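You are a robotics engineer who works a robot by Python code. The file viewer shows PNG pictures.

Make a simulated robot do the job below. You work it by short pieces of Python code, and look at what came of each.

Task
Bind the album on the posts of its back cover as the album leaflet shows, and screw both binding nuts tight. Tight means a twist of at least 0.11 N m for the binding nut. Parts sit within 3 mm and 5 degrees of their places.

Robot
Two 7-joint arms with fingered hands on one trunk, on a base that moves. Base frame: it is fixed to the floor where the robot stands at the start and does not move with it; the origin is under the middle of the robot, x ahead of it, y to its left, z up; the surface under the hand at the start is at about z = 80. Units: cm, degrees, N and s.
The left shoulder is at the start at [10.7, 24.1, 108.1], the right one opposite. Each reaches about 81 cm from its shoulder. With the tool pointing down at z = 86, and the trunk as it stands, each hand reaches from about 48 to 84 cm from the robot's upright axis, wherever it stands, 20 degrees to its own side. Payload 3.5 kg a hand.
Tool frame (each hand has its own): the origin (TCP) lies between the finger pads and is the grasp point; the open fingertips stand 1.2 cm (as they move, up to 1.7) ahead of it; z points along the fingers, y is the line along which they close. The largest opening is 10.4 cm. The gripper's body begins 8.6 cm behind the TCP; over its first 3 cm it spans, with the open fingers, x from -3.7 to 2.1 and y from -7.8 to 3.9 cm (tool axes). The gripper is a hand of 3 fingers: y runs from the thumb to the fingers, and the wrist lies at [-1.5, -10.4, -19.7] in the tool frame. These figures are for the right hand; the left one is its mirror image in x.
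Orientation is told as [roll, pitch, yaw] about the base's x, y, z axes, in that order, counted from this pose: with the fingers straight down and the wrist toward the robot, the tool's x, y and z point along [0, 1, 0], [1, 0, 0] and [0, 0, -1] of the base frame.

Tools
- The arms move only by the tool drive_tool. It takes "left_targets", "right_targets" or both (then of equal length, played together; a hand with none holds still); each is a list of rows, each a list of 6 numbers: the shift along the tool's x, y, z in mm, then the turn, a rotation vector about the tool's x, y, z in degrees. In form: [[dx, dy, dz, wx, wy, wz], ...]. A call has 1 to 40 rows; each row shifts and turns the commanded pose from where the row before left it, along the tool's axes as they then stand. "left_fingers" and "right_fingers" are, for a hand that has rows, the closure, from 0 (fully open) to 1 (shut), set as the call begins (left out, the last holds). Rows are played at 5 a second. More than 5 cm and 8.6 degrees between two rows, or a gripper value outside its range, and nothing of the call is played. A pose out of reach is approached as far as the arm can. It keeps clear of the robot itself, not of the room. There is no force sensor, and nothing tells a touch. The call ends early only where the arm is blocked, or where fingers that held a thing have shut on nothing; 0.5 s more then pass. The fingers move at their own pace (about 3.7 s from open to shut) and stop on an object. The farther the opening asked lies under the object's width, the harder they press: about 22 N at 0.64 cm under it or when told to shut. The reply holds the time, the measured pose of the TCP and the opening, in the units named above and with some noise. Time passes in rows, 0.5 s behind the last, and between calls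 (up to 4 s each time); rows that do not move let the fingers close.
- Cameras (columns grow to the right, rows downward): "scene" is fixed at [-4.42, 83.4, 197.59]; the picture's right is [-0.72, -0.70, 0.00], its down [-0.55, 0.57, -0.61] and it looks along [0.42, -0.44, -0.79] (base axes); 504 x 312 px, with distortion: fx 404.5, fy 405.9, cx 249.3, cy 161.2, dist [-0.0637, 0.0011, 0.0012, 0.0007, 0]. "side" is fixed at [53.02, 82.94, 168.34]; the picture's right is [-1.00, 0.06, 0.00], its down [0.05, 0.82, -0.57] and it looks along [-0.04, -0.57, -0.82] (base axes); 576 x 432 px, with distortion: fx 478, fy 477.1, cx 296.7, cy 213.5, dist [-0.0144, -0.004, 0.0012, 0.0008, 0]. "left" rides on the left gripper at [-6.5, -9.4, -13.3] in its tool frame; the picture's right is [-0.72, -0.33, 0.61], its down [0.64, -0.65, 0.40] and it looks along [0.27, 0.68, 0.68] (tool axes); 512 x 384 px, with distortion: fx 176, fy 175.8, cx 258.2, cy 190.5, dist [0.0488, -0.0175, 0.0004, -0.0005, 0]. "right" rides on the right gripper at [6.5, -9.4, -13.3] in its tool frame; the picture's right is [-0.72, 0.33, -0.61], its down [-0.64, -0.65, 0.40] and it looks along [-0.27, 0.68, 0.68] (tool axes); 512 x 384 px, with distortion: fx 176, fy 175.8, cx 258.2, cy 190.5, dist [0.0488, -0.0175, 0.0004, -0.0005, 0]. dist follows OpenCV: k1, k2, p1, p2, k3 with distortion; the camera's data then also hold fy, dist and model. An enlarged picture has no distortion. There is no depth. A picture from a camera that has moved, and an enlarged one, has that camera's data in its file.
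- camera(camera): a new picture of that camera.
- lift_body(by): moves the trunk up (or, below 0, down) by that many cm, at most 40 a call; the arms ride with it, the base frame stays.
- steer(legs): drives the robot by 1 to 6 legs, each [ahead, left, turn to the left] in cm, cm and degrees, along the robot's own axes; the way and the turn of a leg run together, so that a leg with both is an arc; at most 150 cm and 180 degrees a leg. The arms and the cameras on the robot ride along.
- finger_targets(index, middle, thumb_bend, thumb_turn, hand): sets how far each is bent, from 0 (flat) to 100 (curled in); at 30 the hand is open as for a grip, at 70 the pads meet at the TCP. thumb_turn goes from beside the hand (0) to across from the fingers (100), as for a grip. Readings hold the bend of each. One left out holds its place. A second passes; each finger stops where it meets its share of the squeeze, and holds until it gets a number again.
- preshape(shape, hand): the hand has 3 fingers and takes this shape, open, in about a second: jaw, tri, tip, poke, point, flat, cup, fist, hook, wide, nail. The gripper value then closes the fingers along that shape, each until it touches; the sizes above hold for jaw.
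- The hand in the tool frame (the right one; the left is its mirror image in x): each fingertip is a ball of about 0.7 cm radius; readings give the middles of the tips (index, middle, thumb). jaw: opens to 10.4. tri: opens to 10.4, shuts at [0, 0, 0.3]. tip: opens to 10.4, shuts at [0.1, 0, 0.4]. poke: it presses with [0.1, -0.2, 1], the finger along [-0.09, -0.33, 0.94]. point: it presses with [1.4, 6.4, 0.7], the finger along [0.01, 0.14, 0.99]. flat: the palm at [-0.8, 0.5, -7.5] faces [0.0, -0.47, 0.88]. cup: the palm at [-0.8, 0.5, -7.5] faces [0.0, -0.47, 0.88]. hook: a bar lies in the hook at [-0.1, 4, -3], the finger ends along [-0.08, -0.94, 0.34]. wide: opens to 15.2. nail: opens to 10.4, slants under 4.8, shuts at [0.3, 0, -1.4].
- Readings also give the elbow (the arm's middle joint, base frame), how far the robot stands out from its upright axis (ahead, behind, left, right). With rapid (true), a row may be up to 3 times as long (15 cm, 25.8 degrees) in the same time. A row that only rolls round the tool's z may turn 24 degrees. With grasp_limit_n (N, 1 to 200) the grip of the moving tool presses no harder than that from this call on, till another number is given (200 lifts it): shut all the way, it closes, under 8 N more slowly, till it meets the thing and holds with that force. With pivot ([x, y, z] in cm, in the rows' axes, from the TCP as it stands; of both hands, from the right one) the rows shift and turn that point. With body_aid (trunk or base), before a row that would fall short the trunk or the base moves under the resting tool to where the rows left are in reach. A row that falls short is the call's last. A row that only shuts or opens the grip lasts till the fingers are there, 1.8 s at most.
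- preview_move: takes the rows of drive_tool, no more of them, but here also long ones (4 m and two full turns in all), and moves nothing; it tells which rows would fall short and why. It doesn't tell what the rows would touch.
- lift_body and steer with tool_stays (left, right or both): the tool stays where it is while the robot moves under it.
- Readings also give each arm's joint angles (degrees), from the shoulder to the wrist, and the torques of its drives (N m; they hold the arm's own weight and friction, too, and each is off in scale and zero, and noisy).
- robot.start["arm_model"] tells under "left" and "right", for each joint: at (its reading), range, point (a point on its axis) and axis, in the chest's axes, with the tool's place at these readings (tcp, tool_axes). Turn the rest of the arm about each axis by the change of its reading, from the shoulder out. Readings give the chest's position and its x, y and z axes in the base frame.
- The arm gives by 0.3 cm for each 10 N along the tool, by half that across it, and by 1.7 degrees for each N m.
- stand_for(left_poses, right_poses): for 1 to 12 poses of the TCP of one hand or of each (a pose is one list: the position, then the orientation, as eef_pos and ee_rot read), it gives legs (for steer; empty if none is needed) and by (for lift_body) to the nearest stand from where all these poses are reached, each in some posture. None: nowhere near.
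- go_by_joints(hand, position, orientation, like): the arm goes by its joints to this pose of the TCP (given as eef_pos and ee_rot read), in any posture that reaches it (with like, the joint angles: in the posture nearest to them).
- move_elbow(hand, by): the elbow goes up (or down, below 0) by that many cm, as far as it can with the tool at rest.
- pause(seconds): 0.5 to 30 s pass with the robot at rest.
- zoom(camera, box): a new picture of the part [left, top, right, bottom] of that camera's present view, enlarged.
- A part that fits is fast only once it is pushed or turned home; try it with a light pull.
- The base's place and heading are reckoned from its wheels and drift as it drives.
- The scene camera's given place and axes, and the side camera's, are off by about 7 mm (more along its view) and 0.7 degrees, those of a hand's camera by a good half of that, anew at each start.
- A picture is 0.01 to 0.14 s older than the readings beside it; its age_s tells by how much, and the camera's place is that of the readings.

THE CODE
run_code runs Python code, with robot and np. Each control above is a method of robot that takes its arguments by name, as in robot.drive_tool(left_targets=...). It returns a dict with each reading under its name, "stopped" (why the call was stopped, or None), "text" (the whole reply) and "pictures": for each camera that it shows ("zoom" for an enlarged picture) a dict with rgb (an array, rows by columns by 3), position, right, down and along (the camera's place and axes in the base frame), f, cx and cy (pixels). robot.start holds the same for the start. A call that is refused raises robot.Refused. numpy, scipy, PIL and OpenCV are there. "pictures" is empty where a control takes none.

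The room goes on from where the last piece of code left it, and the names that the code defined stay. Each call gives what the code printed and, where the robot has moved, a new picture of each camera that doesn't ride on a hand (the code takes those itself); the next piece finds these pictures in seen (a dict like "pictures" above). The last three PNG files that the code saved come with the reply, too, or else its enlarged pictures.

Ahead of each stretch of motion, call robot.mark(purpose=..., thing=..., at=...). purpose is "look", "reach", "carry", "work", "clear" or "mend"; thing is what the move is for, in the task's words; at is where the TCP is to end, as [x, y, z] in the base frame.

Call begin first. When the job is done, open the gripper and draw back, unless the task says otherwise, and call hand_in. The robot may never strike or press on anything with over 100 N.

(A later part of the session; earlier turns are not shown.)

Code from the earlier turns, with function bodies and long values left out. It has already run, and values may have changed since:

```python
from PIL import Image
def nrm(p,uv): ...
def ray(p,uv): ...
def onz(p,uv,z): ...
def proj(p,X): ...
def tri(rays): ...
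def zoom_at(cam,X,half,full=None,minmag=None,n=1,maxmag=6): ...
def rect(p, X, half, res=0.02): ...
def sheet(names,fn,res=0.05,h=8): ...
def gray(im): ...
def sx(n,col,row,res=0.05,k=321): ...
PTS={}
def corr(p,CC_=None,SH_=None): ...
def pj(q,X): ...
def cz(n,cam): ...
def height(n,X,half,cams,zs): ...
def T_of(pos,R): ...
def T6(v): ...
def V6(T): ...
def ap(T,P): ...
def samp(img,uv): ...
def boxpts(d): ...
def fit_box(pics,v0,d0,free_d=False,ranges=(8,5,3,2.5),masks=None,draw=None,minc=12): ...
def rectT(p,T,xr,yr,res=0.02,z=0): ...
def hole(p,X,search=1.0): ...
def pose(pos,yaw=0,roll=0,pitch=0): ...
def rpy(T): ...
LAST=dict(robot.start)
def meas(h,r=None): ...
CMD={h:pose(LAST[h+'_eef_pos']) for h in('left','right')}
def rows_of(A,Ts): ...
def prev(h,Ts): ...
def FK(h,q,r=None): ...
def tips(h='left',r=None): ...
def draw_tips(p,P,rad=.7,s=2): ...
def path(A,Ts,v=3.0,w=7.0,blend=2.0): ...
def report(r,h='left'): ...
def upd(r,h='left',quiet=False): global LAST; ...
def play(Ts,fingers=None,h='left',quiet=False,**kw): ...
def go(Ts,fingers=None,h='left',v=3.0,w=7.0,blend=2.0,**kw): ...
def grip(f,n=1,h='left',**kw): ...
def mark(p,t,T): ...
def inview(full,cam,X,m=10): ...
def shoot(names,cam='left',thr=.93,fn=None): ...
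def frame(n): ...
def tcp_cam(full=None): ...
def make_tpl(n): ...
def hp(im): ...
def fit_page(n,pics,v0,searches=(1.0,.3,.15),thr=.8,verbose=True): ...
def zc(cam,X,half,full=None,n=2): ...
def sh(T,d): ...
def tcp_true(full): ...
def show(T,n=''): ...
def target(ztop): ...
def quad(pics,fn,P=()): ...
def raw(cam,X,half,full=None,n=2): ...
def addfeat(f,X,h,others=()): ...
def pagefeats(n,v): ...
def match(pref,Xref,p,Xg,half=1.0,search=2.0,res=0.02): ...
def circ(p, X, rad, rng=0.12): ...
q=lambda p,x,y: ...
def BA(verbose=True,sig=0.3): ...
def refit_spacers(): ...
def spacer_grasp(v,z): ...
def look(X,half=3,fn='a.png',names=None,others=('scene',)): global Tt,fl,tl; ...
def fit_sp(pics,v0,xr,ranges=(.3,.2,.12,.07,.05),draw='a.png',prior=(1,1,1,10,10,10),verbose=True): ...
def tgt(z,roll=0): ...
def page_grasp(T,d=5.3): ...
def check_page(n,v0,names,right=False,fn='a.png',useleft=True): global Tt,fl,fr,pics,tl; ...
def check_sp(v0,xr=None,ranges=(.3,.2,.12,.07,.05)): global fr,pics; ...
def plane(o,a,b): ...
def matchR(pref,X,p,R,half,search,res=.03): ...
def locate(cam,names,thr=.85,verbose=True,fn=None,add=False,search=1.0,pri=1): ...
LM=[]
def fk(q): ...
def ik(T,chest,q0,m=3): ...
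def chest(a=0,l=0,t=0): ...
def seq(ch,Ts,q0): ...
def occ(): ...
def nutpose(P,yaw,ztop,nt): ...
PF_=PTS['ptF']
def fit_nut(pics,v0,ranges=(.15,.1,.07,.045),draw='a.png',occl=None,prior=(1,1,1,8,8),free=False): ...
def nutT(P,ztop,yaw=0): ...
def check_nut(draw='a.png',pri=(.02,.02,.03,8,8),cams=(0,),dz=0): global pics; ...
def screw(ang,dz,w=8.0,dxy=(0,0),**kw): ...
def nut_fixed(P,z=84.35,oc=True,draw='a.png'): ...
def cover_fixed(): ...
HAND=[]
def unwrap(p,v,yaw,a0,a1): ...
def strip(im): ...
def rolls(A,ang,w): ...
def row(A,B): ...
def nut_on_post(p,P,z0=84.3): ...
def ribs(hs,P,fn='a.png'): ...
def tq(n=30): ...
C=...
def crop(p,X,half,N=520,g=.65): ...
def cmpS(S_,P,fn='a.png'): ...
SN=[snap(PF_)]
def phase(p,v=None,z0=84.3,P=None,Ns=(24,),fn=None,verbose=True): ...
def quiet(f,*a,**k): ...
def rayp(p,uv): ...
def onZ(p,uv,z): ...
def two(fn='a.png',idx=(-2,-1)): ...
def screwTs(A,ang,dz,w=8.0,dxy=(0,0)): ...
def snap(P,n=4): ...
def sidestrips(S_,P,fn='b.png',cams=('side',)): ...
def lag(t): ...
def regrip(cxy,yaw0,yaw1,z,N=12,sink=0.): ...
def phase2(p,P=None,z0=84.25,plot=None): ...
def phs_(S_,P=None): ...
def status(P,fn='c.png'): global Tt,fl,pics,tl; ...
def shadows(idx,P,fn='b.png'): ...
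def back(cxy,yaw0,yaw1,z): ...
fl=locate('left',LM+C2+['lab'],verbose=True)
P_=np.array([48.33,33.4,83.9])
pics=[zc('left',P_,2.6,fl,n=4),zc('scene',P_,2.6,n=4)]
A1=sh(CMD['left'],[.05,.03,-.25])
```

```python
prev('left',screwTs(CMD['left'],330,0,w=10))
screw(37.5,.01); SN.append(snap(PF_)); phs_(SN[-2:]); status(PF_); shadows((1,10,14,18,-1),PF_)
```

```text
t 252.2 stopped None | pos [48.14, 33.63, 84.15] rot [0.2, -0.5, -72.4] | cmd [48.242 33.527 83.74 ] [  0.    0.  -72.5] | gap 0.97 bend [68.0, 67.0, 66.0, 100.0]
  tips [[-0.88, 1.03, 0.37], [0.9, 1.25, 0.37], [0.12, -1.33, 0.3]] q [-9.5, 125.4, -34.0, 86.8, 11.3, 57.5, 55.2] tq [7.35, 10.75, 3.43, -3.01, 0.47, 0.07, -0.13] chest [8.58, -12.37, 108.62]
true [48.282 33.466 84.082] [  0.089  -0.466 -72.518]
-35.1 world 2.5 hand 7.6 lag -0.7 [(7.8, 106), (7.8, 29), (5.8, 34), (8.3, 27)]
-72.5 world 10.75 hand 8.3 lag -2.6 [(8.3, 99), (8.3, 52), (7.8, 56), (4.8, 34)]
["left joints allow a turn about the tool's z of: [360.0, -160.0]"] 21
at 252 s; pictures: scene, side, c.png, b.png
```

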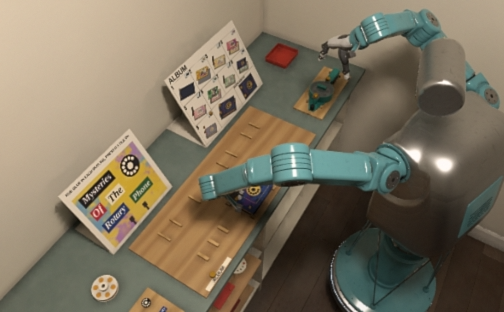

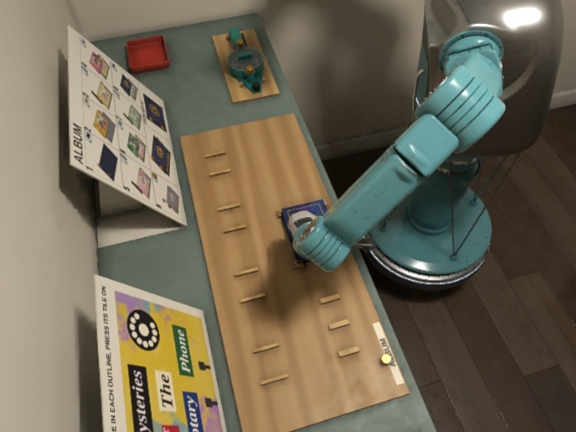

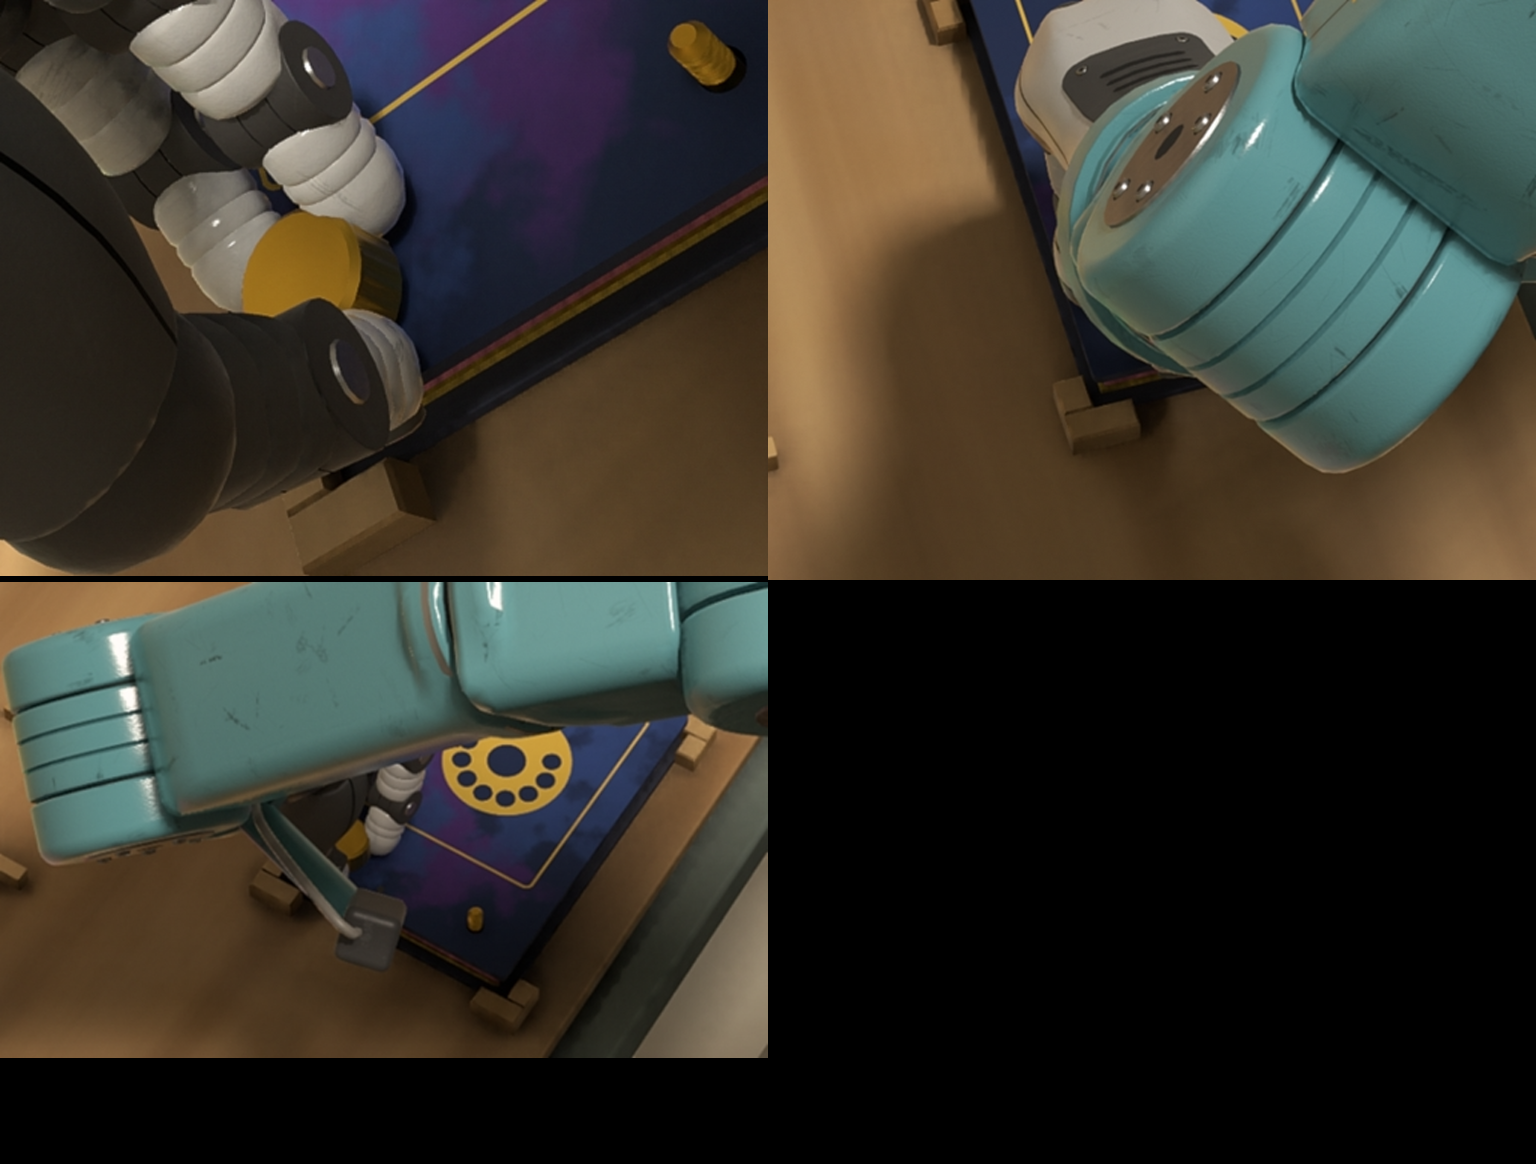

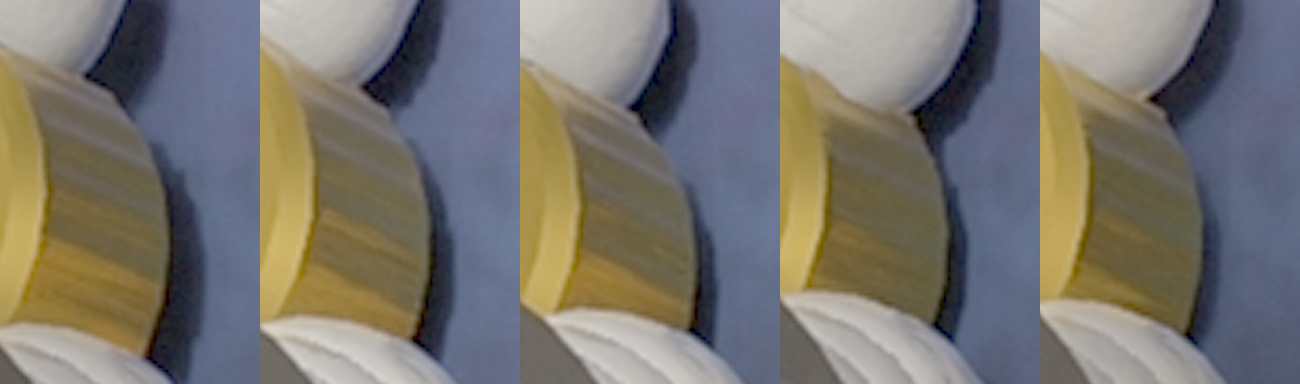

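```python
def nutz(i,uv):
    p=corr(HAND[i]); X=onZ(p,uv,83.755); Xn,rr=circ(p,X,.16,.05)
    v=quiet(fit_nut,[p],[48.29,33.4,84.2,0,0],ranges=(.25,.15,.1,.07,.045),prior=(.3,.3,.003,5,5),draw=None)
    d=v[:3]-p['position']; d/=-d[2]; a=np.radians(12.5); ex=np.array([np.cos(a),np.sin(a),0]); ey=np.array([-ex[1],ex[0],0])
    t=(5.6-(v[:3]-Xn)@ex)/(d@ex); t2=-((v[:3]-Xn)@ey)/(d@ey)
    # shadow width
    T=T6([*v,0]); ws=[]; im=p['rgb'].astype(float)
    for an in np.radians(np.arange(160,180,1.)):
        e=np.array([np.cos(an),np.sin(an),0]); s=np.arange(-.1,.35,.004); pr_=samp(im,pj(p,ap(T,(0.95+s)[:,None]*e+[0,0,-1.03])))
        ch=(pr_[:,0]-pr_[:,2]); g1=ch[:-6]-ch[6:]; g1[s[3:-3]>.05]=0; g2=pr_[6:,2]-pr_[:-6,2]; g2[s[3:-3]<.04]=0
        cen=lambda g:(np.clip(g-.4*g.max(),0,None)@s[3:-3])/np.clip(g-.4*g.max(),0,None).sum()
        ws.append(cen(g2)-cen(g1))
    print(i,'near',Xn,round(rr,3),'nut',v,'z by spacing',(v[2]-t).round(3),'by line',(v[2]-t2).round(3),'shadow',np.mean(ws).round(3))
for i,uv in ((1,(461,20.5)),(7,(455,23)),(10,(459,21)),(18,(678/1.5,34/1.5)),(21,(683/1.5,36/1.5))): nutz(i,uv)
print(prev('left',screwTs(CMD['left'],330,0,w=10)))
```

```text
1 near [42.787 32.145 83.755] 0.157 nut [48.406 33.259 84.2    0.241 -0.564] z by spacing 84.403 by line 84.382 shadow 0.195
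7 near [42.808 32.157 83.755] 0.157 nut [48.339 33.381 84.2    0.435  0.982] z by spacing 84.316 by line 84.203 shadow 0.14
10 near [42.813 32.157 83.755] 0.158 nut [48.413 33.31  84.2    1.236 -0.641] z by spacing 84.413 by line 84.328 shadow 0.127
18 near [43.003 31.976 83.755] 0.16 nut [48.529 33.315 84.2    0.994  0.854] z by spacing 84.347 by line 84.036 shadow 0.11
21 near [42.889 32.174 83.755] 0.158 nut [48.346 33.424 84.2    1.006  0.565] z by spacing 84.195 by line 84.141 shadow 0.098
every row is in reach
left fingertips at the last pose, as now bent (base frame): [[48.5, 32.2, 83.7], [49.8, 33.4, 83.7], [47.5, 34.5, 83.8]]
at 252 s; pictures: scene, side
```

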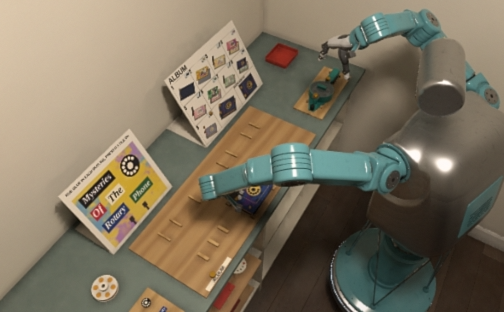

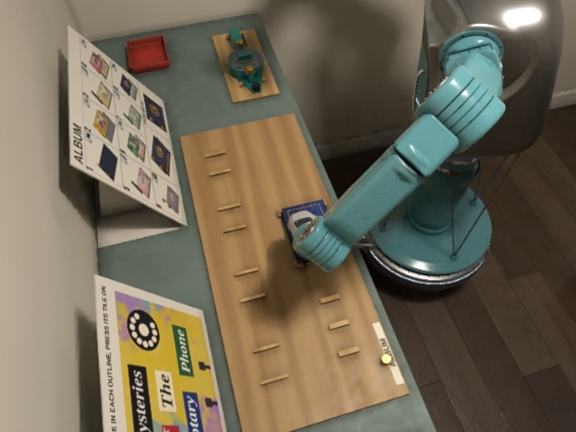

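```python
screw(97.5,-.02,dxy=(-.05,-.02)); SN.append(snap(PF_)); phs_(SN[-2:]); status(PF_); cmpS([SN[11],SN[-1]],PF_)
```

```text
t 255.3 stopped None | pos [48.35, 33.51, 84.04] rot [0.0, -0.2, -170.1] | cmd [48.269 33.46  83.76 ] [   0.    0. -170.] | gap 0.9 bend [66.0, 68.0, 66.0, 100.0]
  tips [[-0.74, 1.12, 0.43], [1.0, 1.0, 0.32], [-0.09, -1.31, 0.33]] q [-36.8, 134.5, -2.2, 72.7, -31.3, 88.5, 1.5] tq [11.46, 6.24, 2.32, -3.2, -0.09, 0.61, -0.12] chest [8.61, -12.38, 108.62]
true [48.363 33.288 84.092] [   0.092   -0.218 -170.163]
-72.5 world 10.75 hand 8.3 lag -2.6 [(8.3, 99), (8.3, 52), (7.8, 56), (4.8, 34)]
-170.2 world 11.75 hand 1.9 lag 5.1 [(10.9, 17), (2.7, 24), (4.7, 22), (11.7, 58)]
["left joints allow a turn about the tool's z of: [310.0, -360.0]"] 22
at 255 s; pictures: scene, side, c.png, a.png
```

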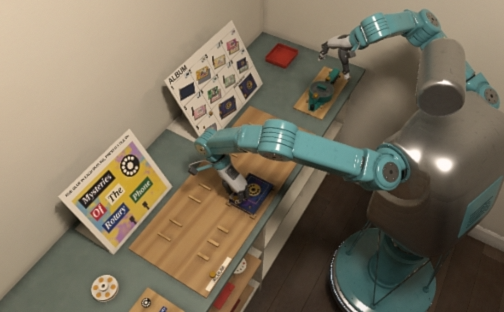

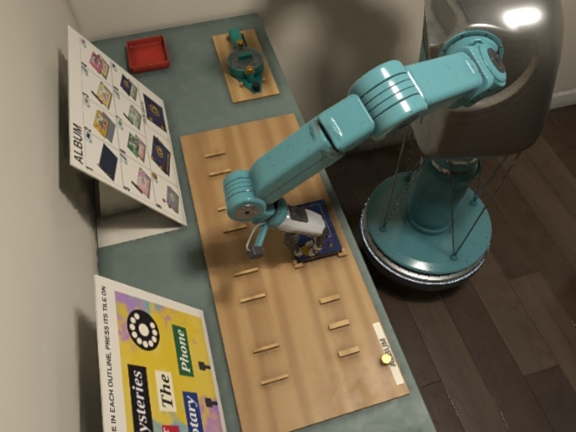

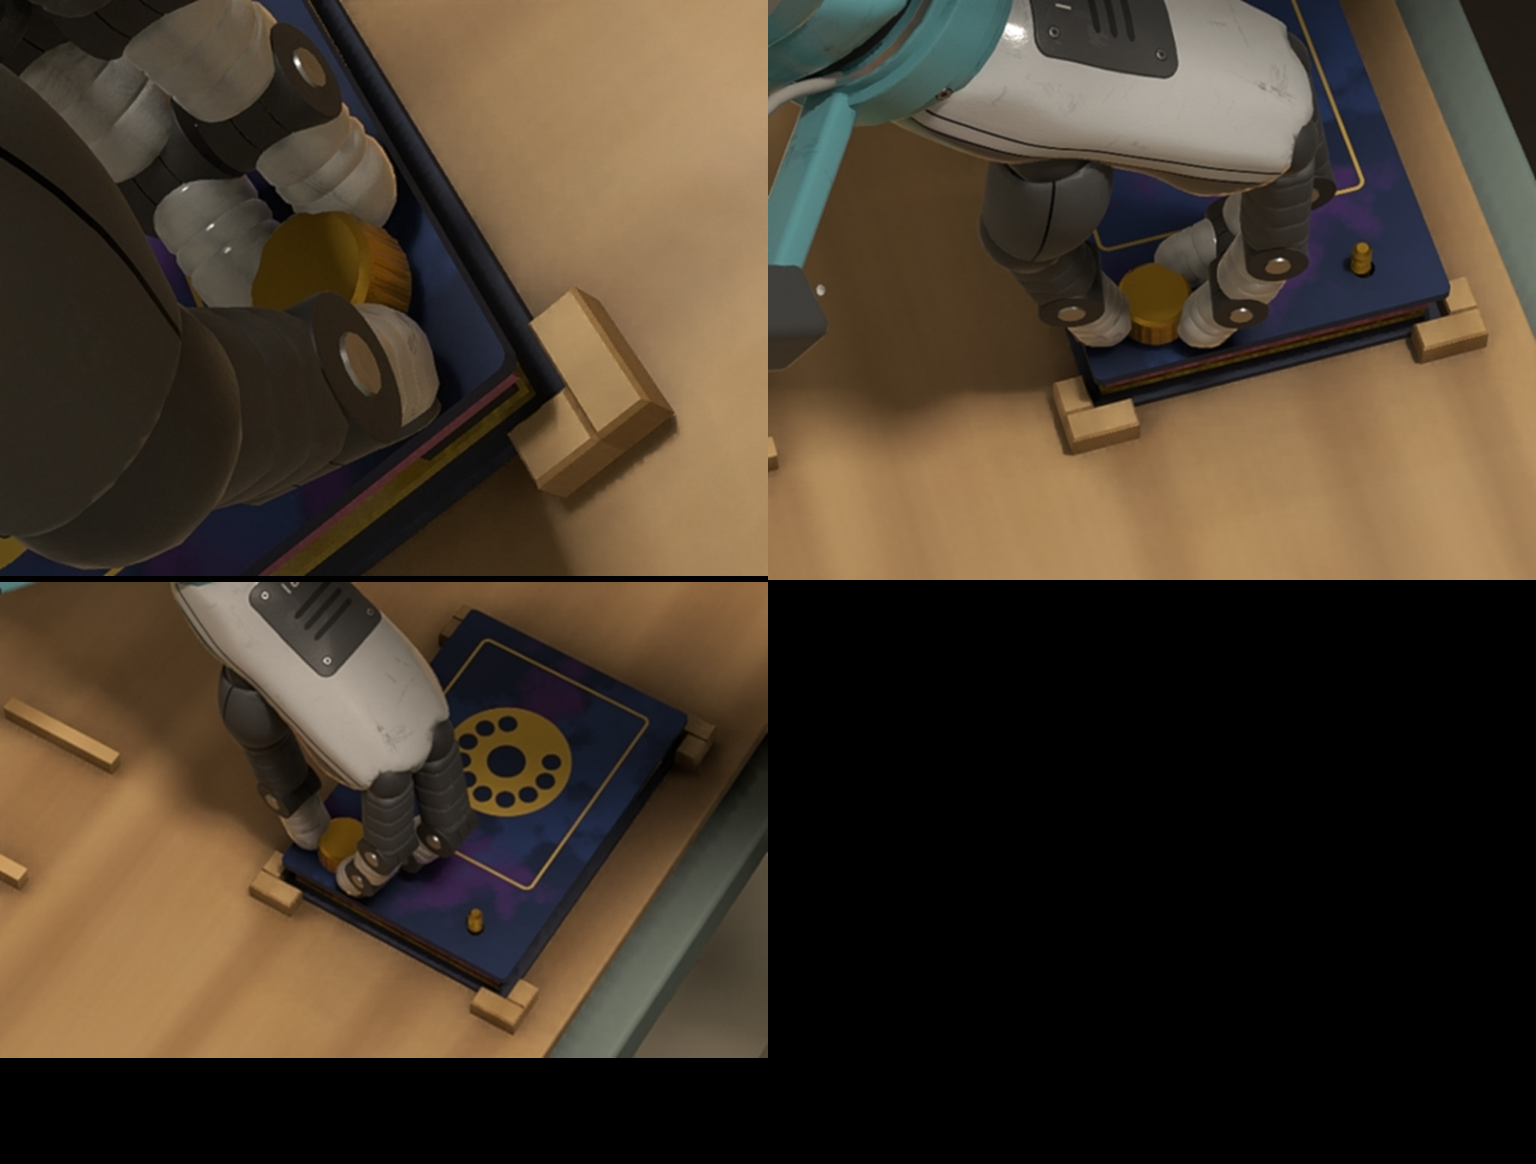

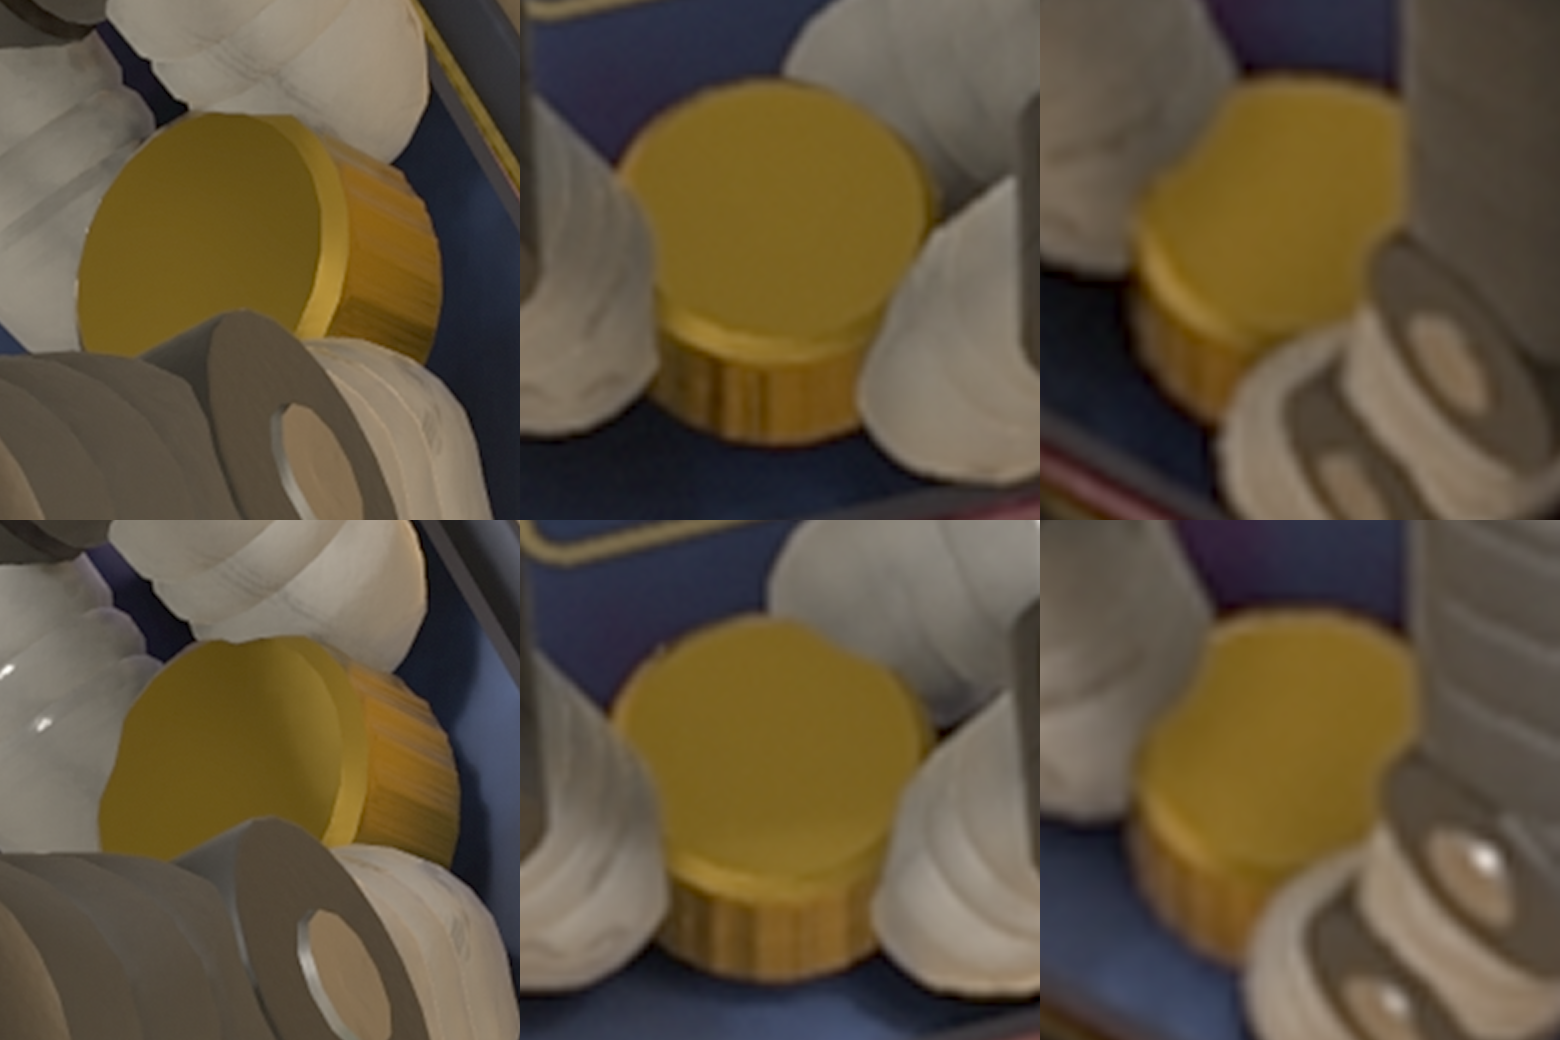

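```python
screw(22.5,0,w=6); SN.append(snap(PF_)); phs_(SN[-2:]); cmpS(SN[-2:],PF_); sidestrips(SN[-2:],(48.29,33.4),cams=('side','scene'))
```

```text
t 256.7 stopped None | pos [48.47, 33.32, 84.14] rot [0.1, 0.1, 167.7] | cmd [48.269 33.437 83.76 ] [  0.    0.  167.5] | gap 0.87 bend [66.0, 67.0, 66.0, 100.0]
  tips [[-0.84, 1.06, 0.38], [0.77, 1.16, 0.28], [-0.02, -1.29, 0.29]] q [-33.4, 134.2, 1.5, 81.7, -46.7, 86.0, -6.8] tq [10.97, 5.94, 2.3, -2.97, -0.34, 0.5, -0.15] chest [8.63, -12.39, 108.56]
true [48.37  33.25  84.092] [  0.073   0.162 167.695]
-170.2 world 11.75 hand 1.9 lag 5.1 [(10.9, 17), (2.7, 24), (4.7, 22), (11.7, 58)]
167.7 world 8.5 hand 5.8 lag -0.4 [(6.1, 59), (5.8, 93), (11.8, 54), (10.3, 54)]
at 257 s; pictures: scene, side, a.png, b.png
```

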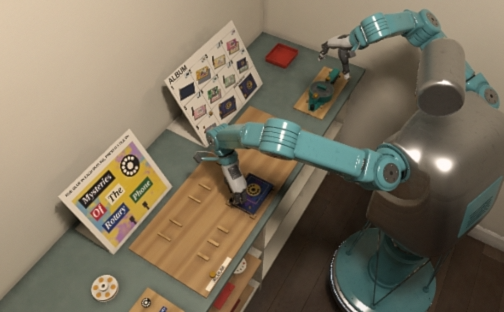

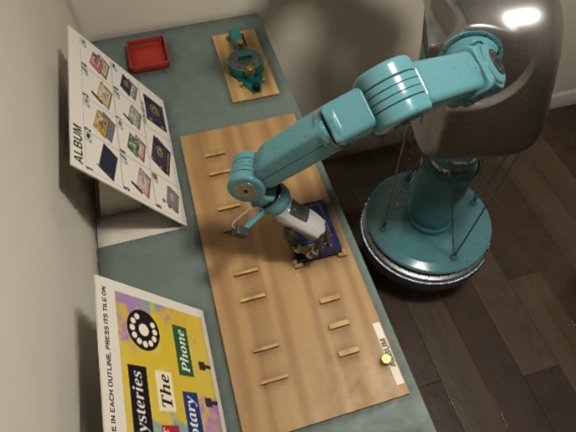

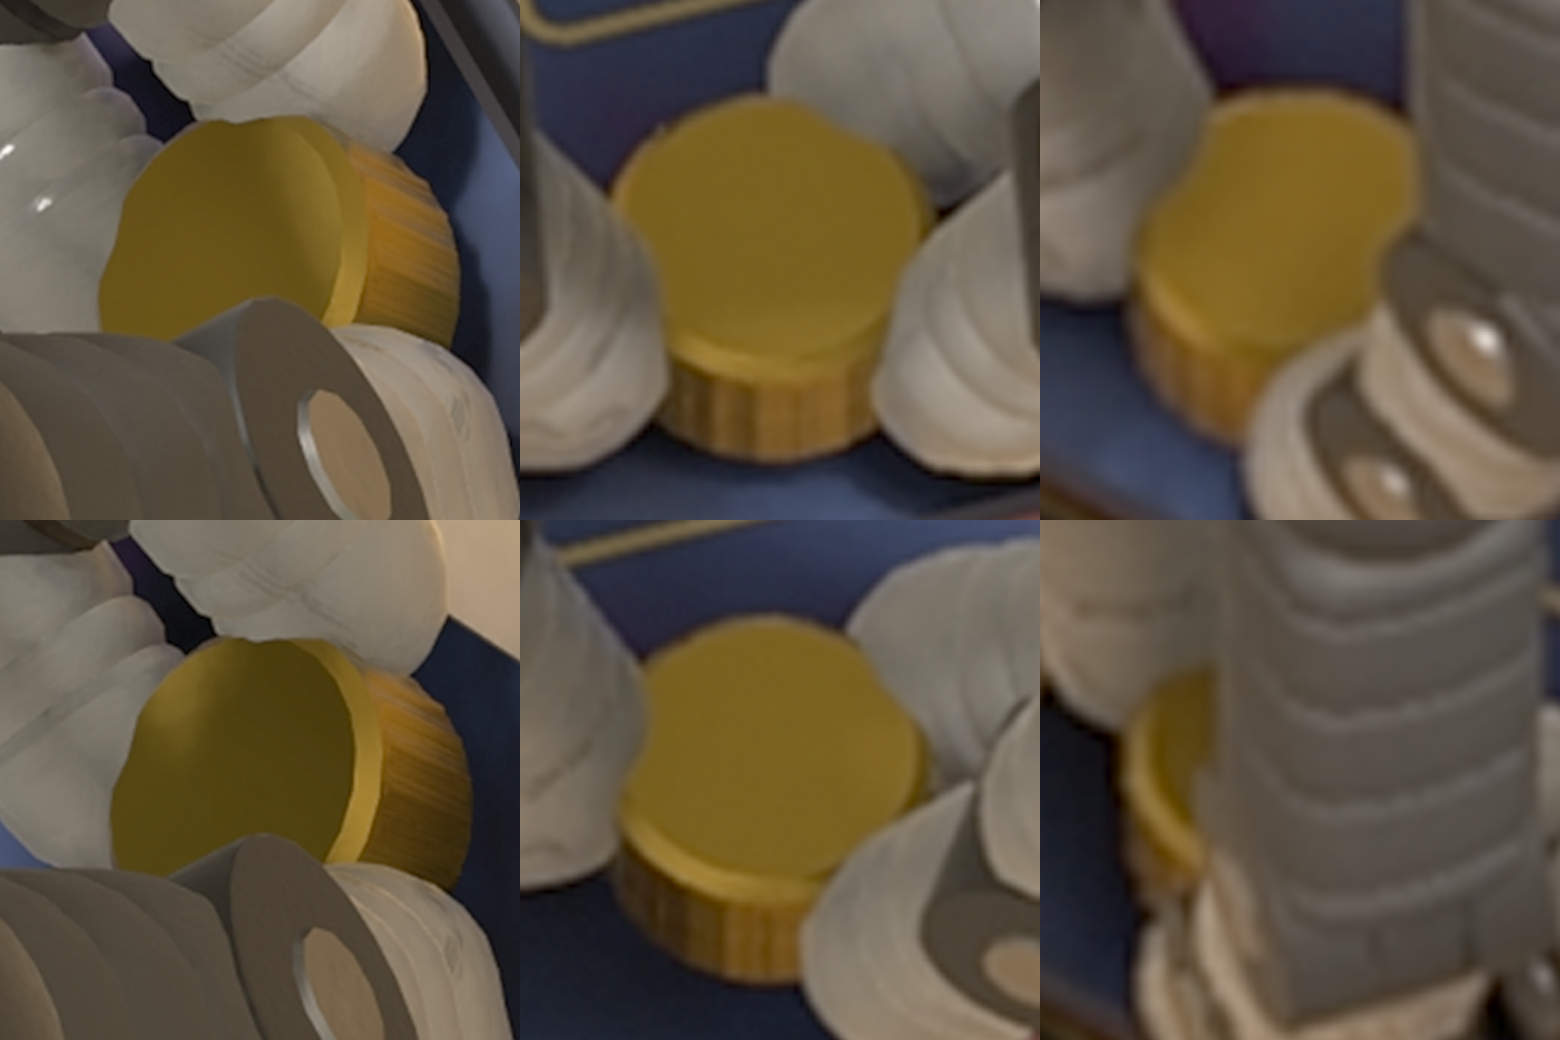

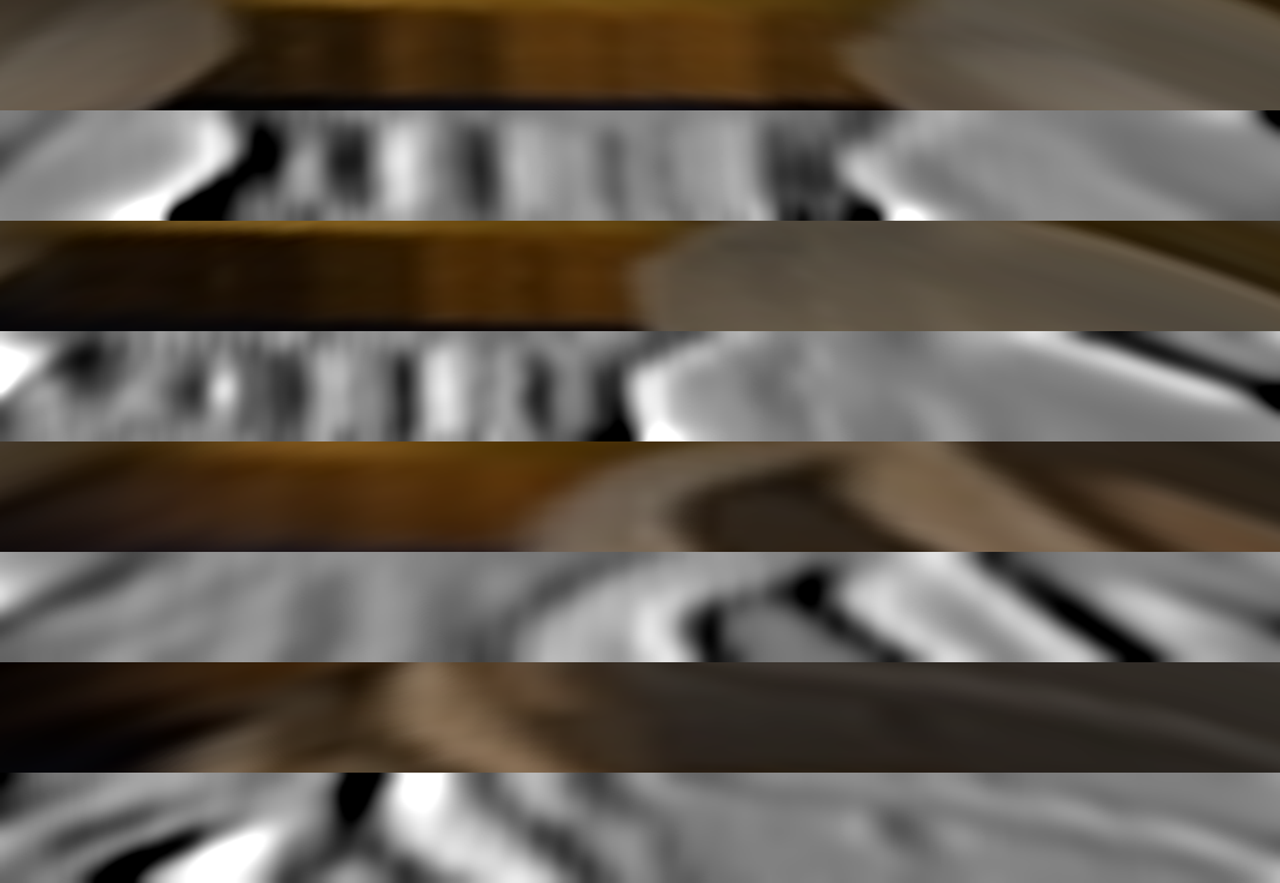

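```python
fl=locate('left',LM+['lab'],verbose=True); Image.fromarray(fl['rgb'].astype(np.uint8)).resize((1024,768)).save('b.png')
X=PTS['nut2']-[0,0,.6]; pp=[zc('side',X,2.5,n=4),zc('scene',X,2.5,n=4)]
try: pp.append(zc('left',X,2.5,fl,n=4))
except Exception as e: print(e)
Image.fromarray(np.hstack([crop(p,X,2,512,.7) for p in pp])).save('a.png')
```

```text
left127 shift [-0.13  -0.133  0.06   0.017  0.049  0.136] [('lab', 0.0)]
at 257 s; pictures: b.png, a.png
```

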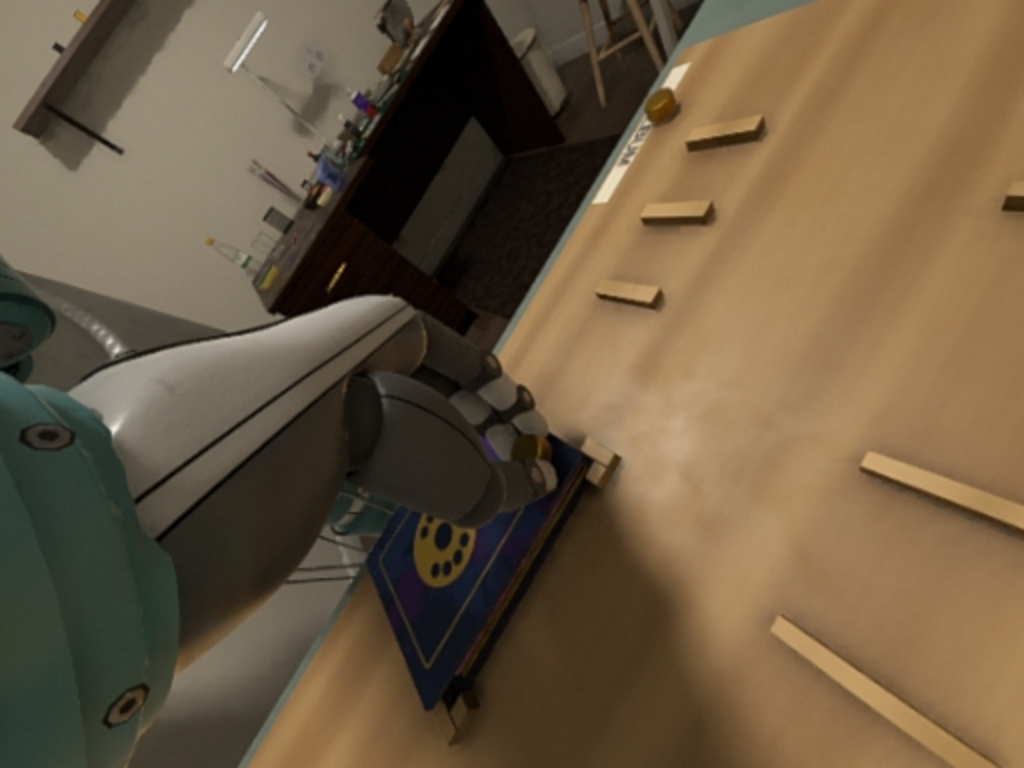

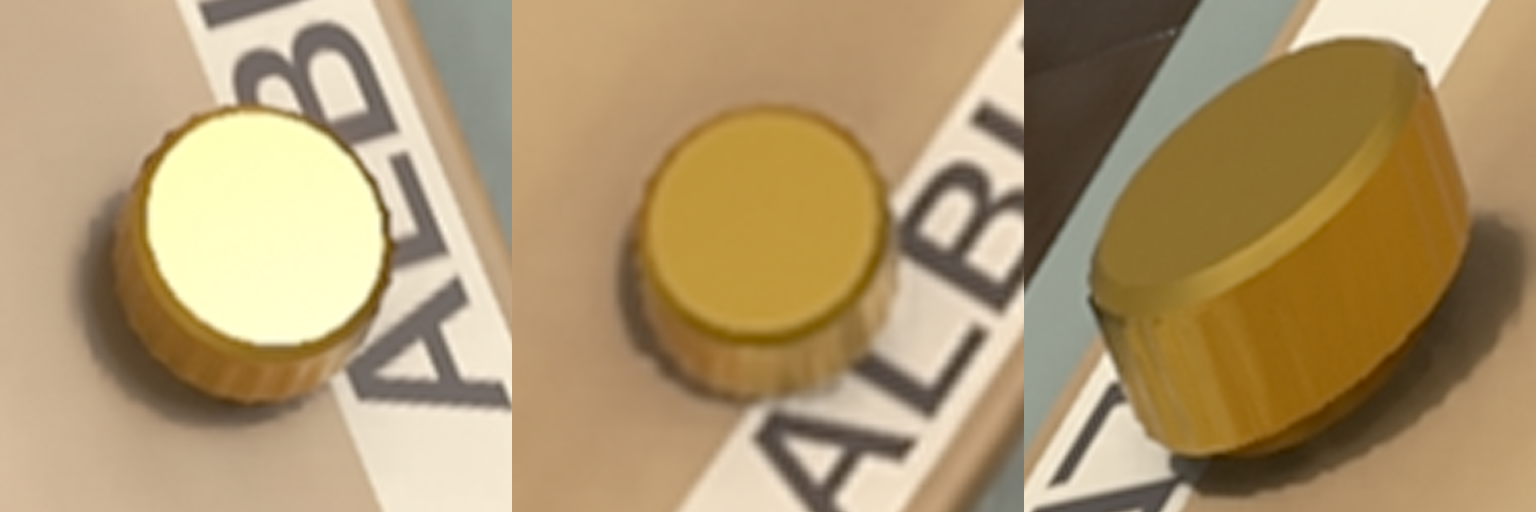

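```python
def occT(T,tips):
    t=ap(T,np.array(tips)); return np.vstack([t,t+[0,0,.5]])
screw(67.5,0,dxy=(.03,0)); SN.append(snap(PF_)); phs_(SN[-2:]); cmpS(SN[-2:],PF_); status(PF_)
```

```text
t 259.0 stopped None | pos [48.02, 33.66, 84.26] rot [0.3, -0.3, 99.8] | cmd [48.25  33.391 83.76 ] [  0.   0. 100.] | gap 0.57 bend [65.0, 71.0, 69.0, 100.0]
  tips [[-0.94, 1.13, 0.56], [0.99, 0.67, 0.22], [0.87, -0.32, -0.1]] q [-16.5, 132.3, -5.6, 114.5, -91.9, 70.4, -31.4] tq [10.03, 6.76, 6.86, -2.61, -0.59, -2.19, 0.04] chest [8.47, -12.39, 108.66]
true [47.989 33.477 84.231] [ 0.342 -0.376 99.696]
167.7 world 8.5 hand 5.8 lag -0.4 [(6.1, 59), (5.8, 93), (11.8, 54), (10.3, 54)]
99.7 world 7.25 hand 12.6 lag -19.8 [None, None, (12.6, 30), (10.8, 15)]
["left joints allow a turn about the tool's z of: [220.0, -360.0]"] 23
at 259 s; pictures: scene, side, a.png, c.png
```

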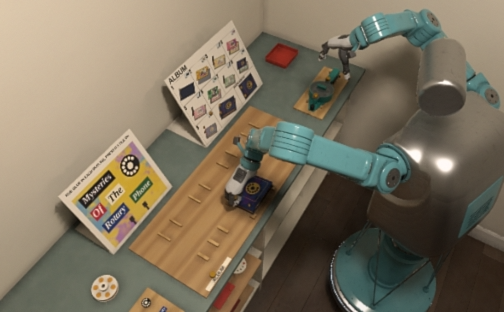

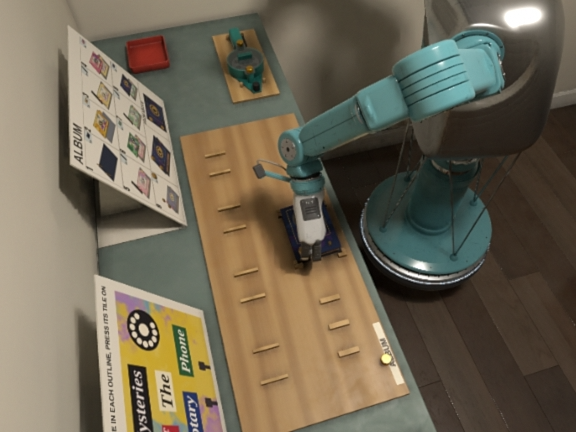

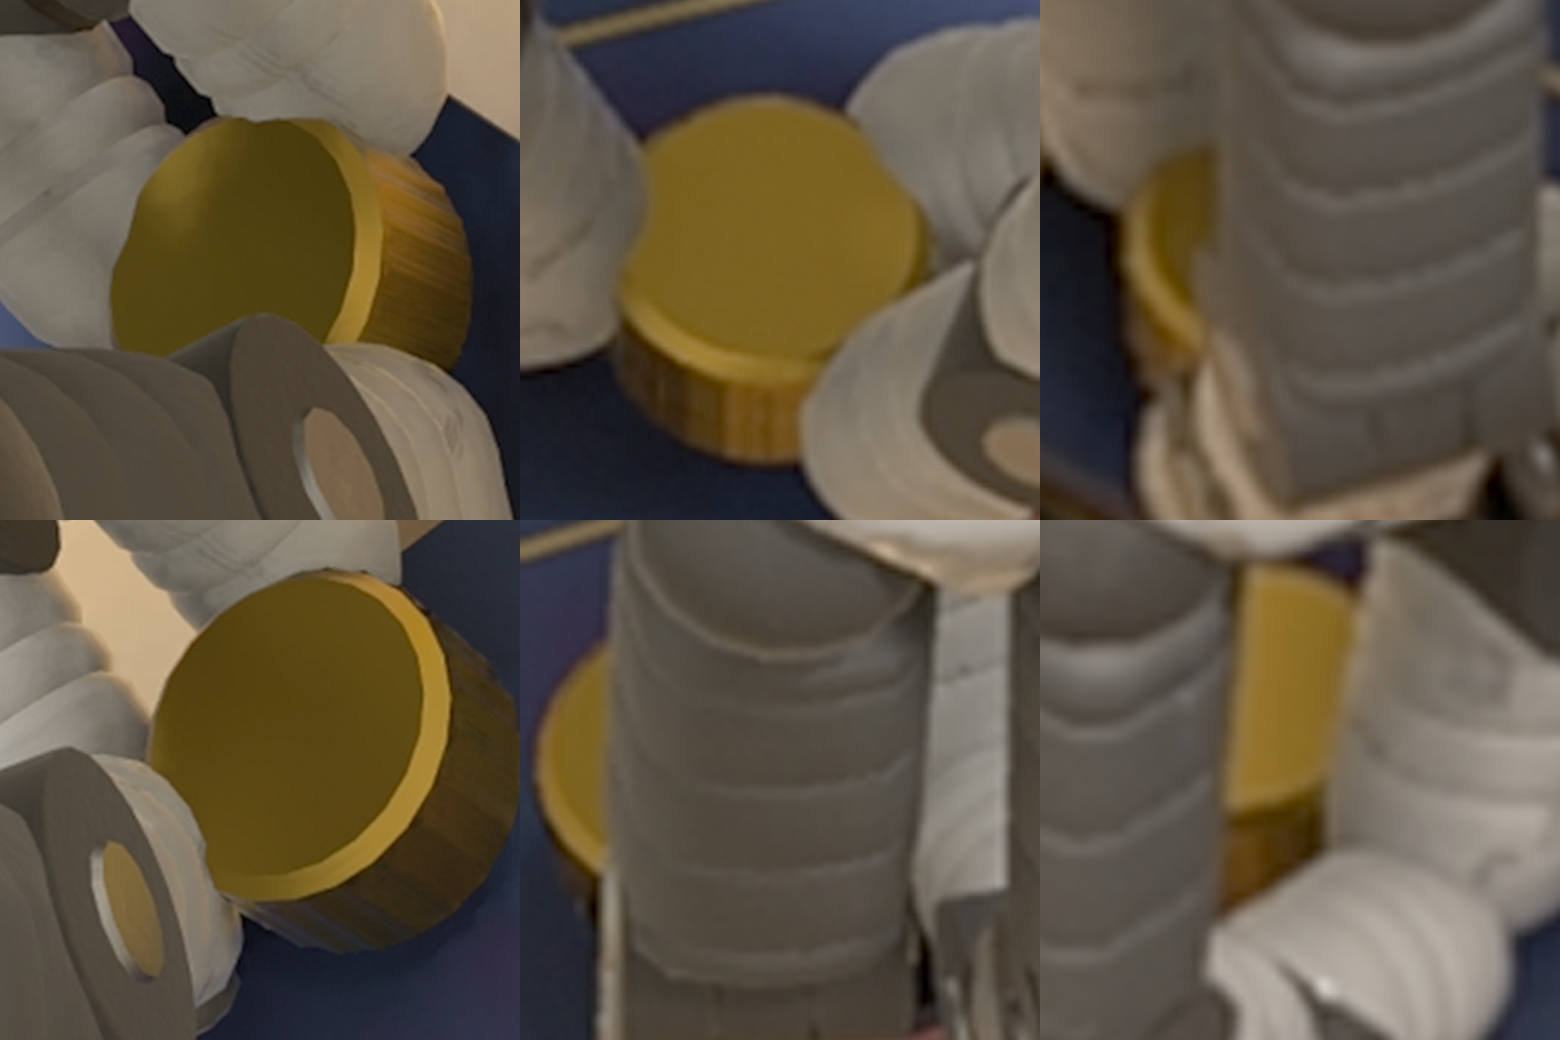

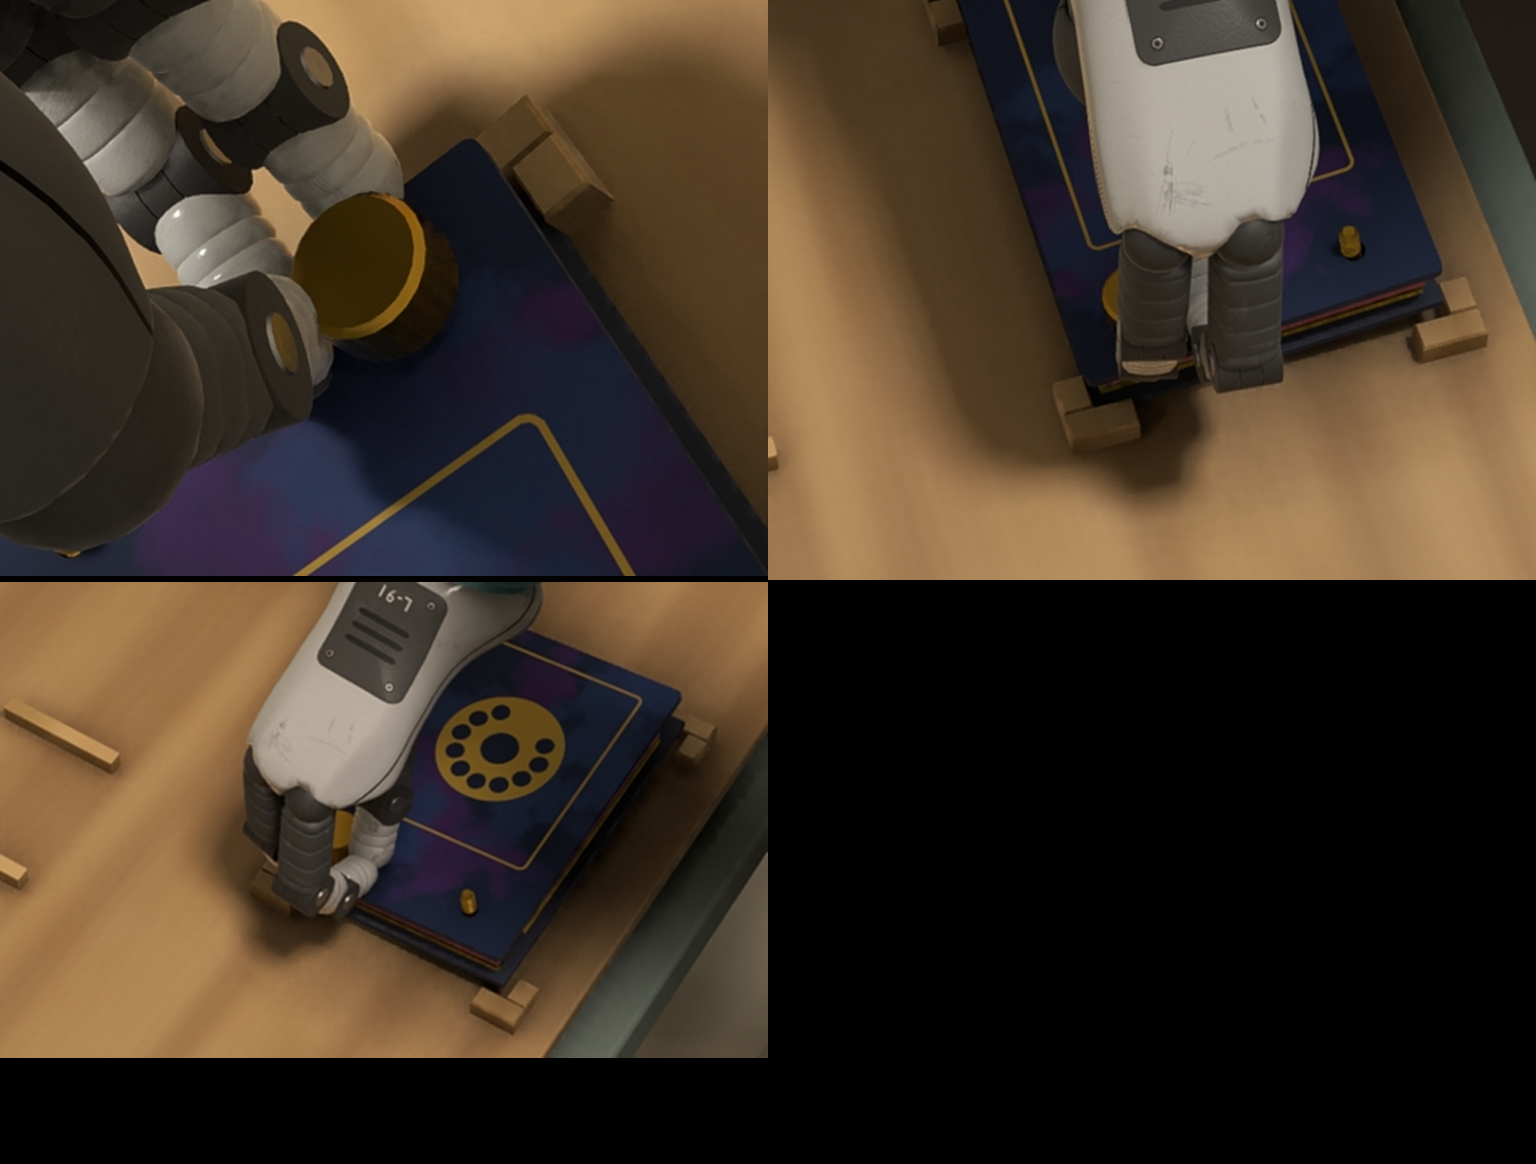

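```python
g_=ap(tgt(82.85),[0,-4.5,0])
pp=[zc('side',g_,7,n=3),zc('scene',g_,7,n=3)]
Image.fromarray(np.hstack([crop(p,g_,9,760,.6) for p in pp])).save('a.png'); cover_fixed(); C('left','b.png'); print(LAST['text'])
```

```text
cover pose [45.776 32.829 83.33  -0.609  7.103 12.546] n [4, 23] med res 0.13
clock: 259.0
left_eef_pos: [48.02, 33.66, 84.26]
left_ee_rot: [0.3, -0.3, 99.8]
left_finger_gap: 0.57
left_shape: tri
left_bend: [65.0, 71.0, 69.0, 100.0]
left_fingertips: [[-0.94, 1.13, 0.56], [0.99, 0.67, 0.22], [0.87, -0.32, -0.1]]
left_joint angles: [-16.5, 132.3, -5.6, 114.5, -91.9, 70.4, -31.4]
left_joint torques: [10.03, 6.76, 6.86, -2.61, -0.59, -2.19, 0.04]
left_elbow: [30.93, 31.19, 123.89]
right_eef_pos: [47.2, -11.05, 113.22]
right_ee_rot: [0.1, 0.0, -9.9]
right_finger_gap: 10.35
right_shape: jaw
right_bend: [30.0, 30.0, 30.0, 97.0]
right_fingertips: [[0.54, 5.78, 0.32], [-1.12, 5.96, 0.36], [0.0, -5.9, 0.17]]
right_joint angles: [131.1, -3.1, -70.1, 84.7, -102.3, 109.1, -95.9]
right_joint torques: [15.06, 2.89, 2.96, -1.8, -0.44, 0.05, 0.15]
right_elbow: [33.14, -36.53, 122.72]
left joints allow a turn about the tool's z of: [220.0, -360.0]
trunk travel left (down, up): [-18.0, 57.4]
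robot x, y, heading: [0.28, -10.76, -9.7]
stands out: [54.1, 24.0, 56.7, 29.8]
chest position: [8.47, -12.39, 108.66]
chest axes: [[0.9563, -0.1655, -0.2409], [0.1705, 0.9854, 0.0], [0.2374, -0.0411, 0.9706]]
at 259 s; pictures: a.png, b.png
```

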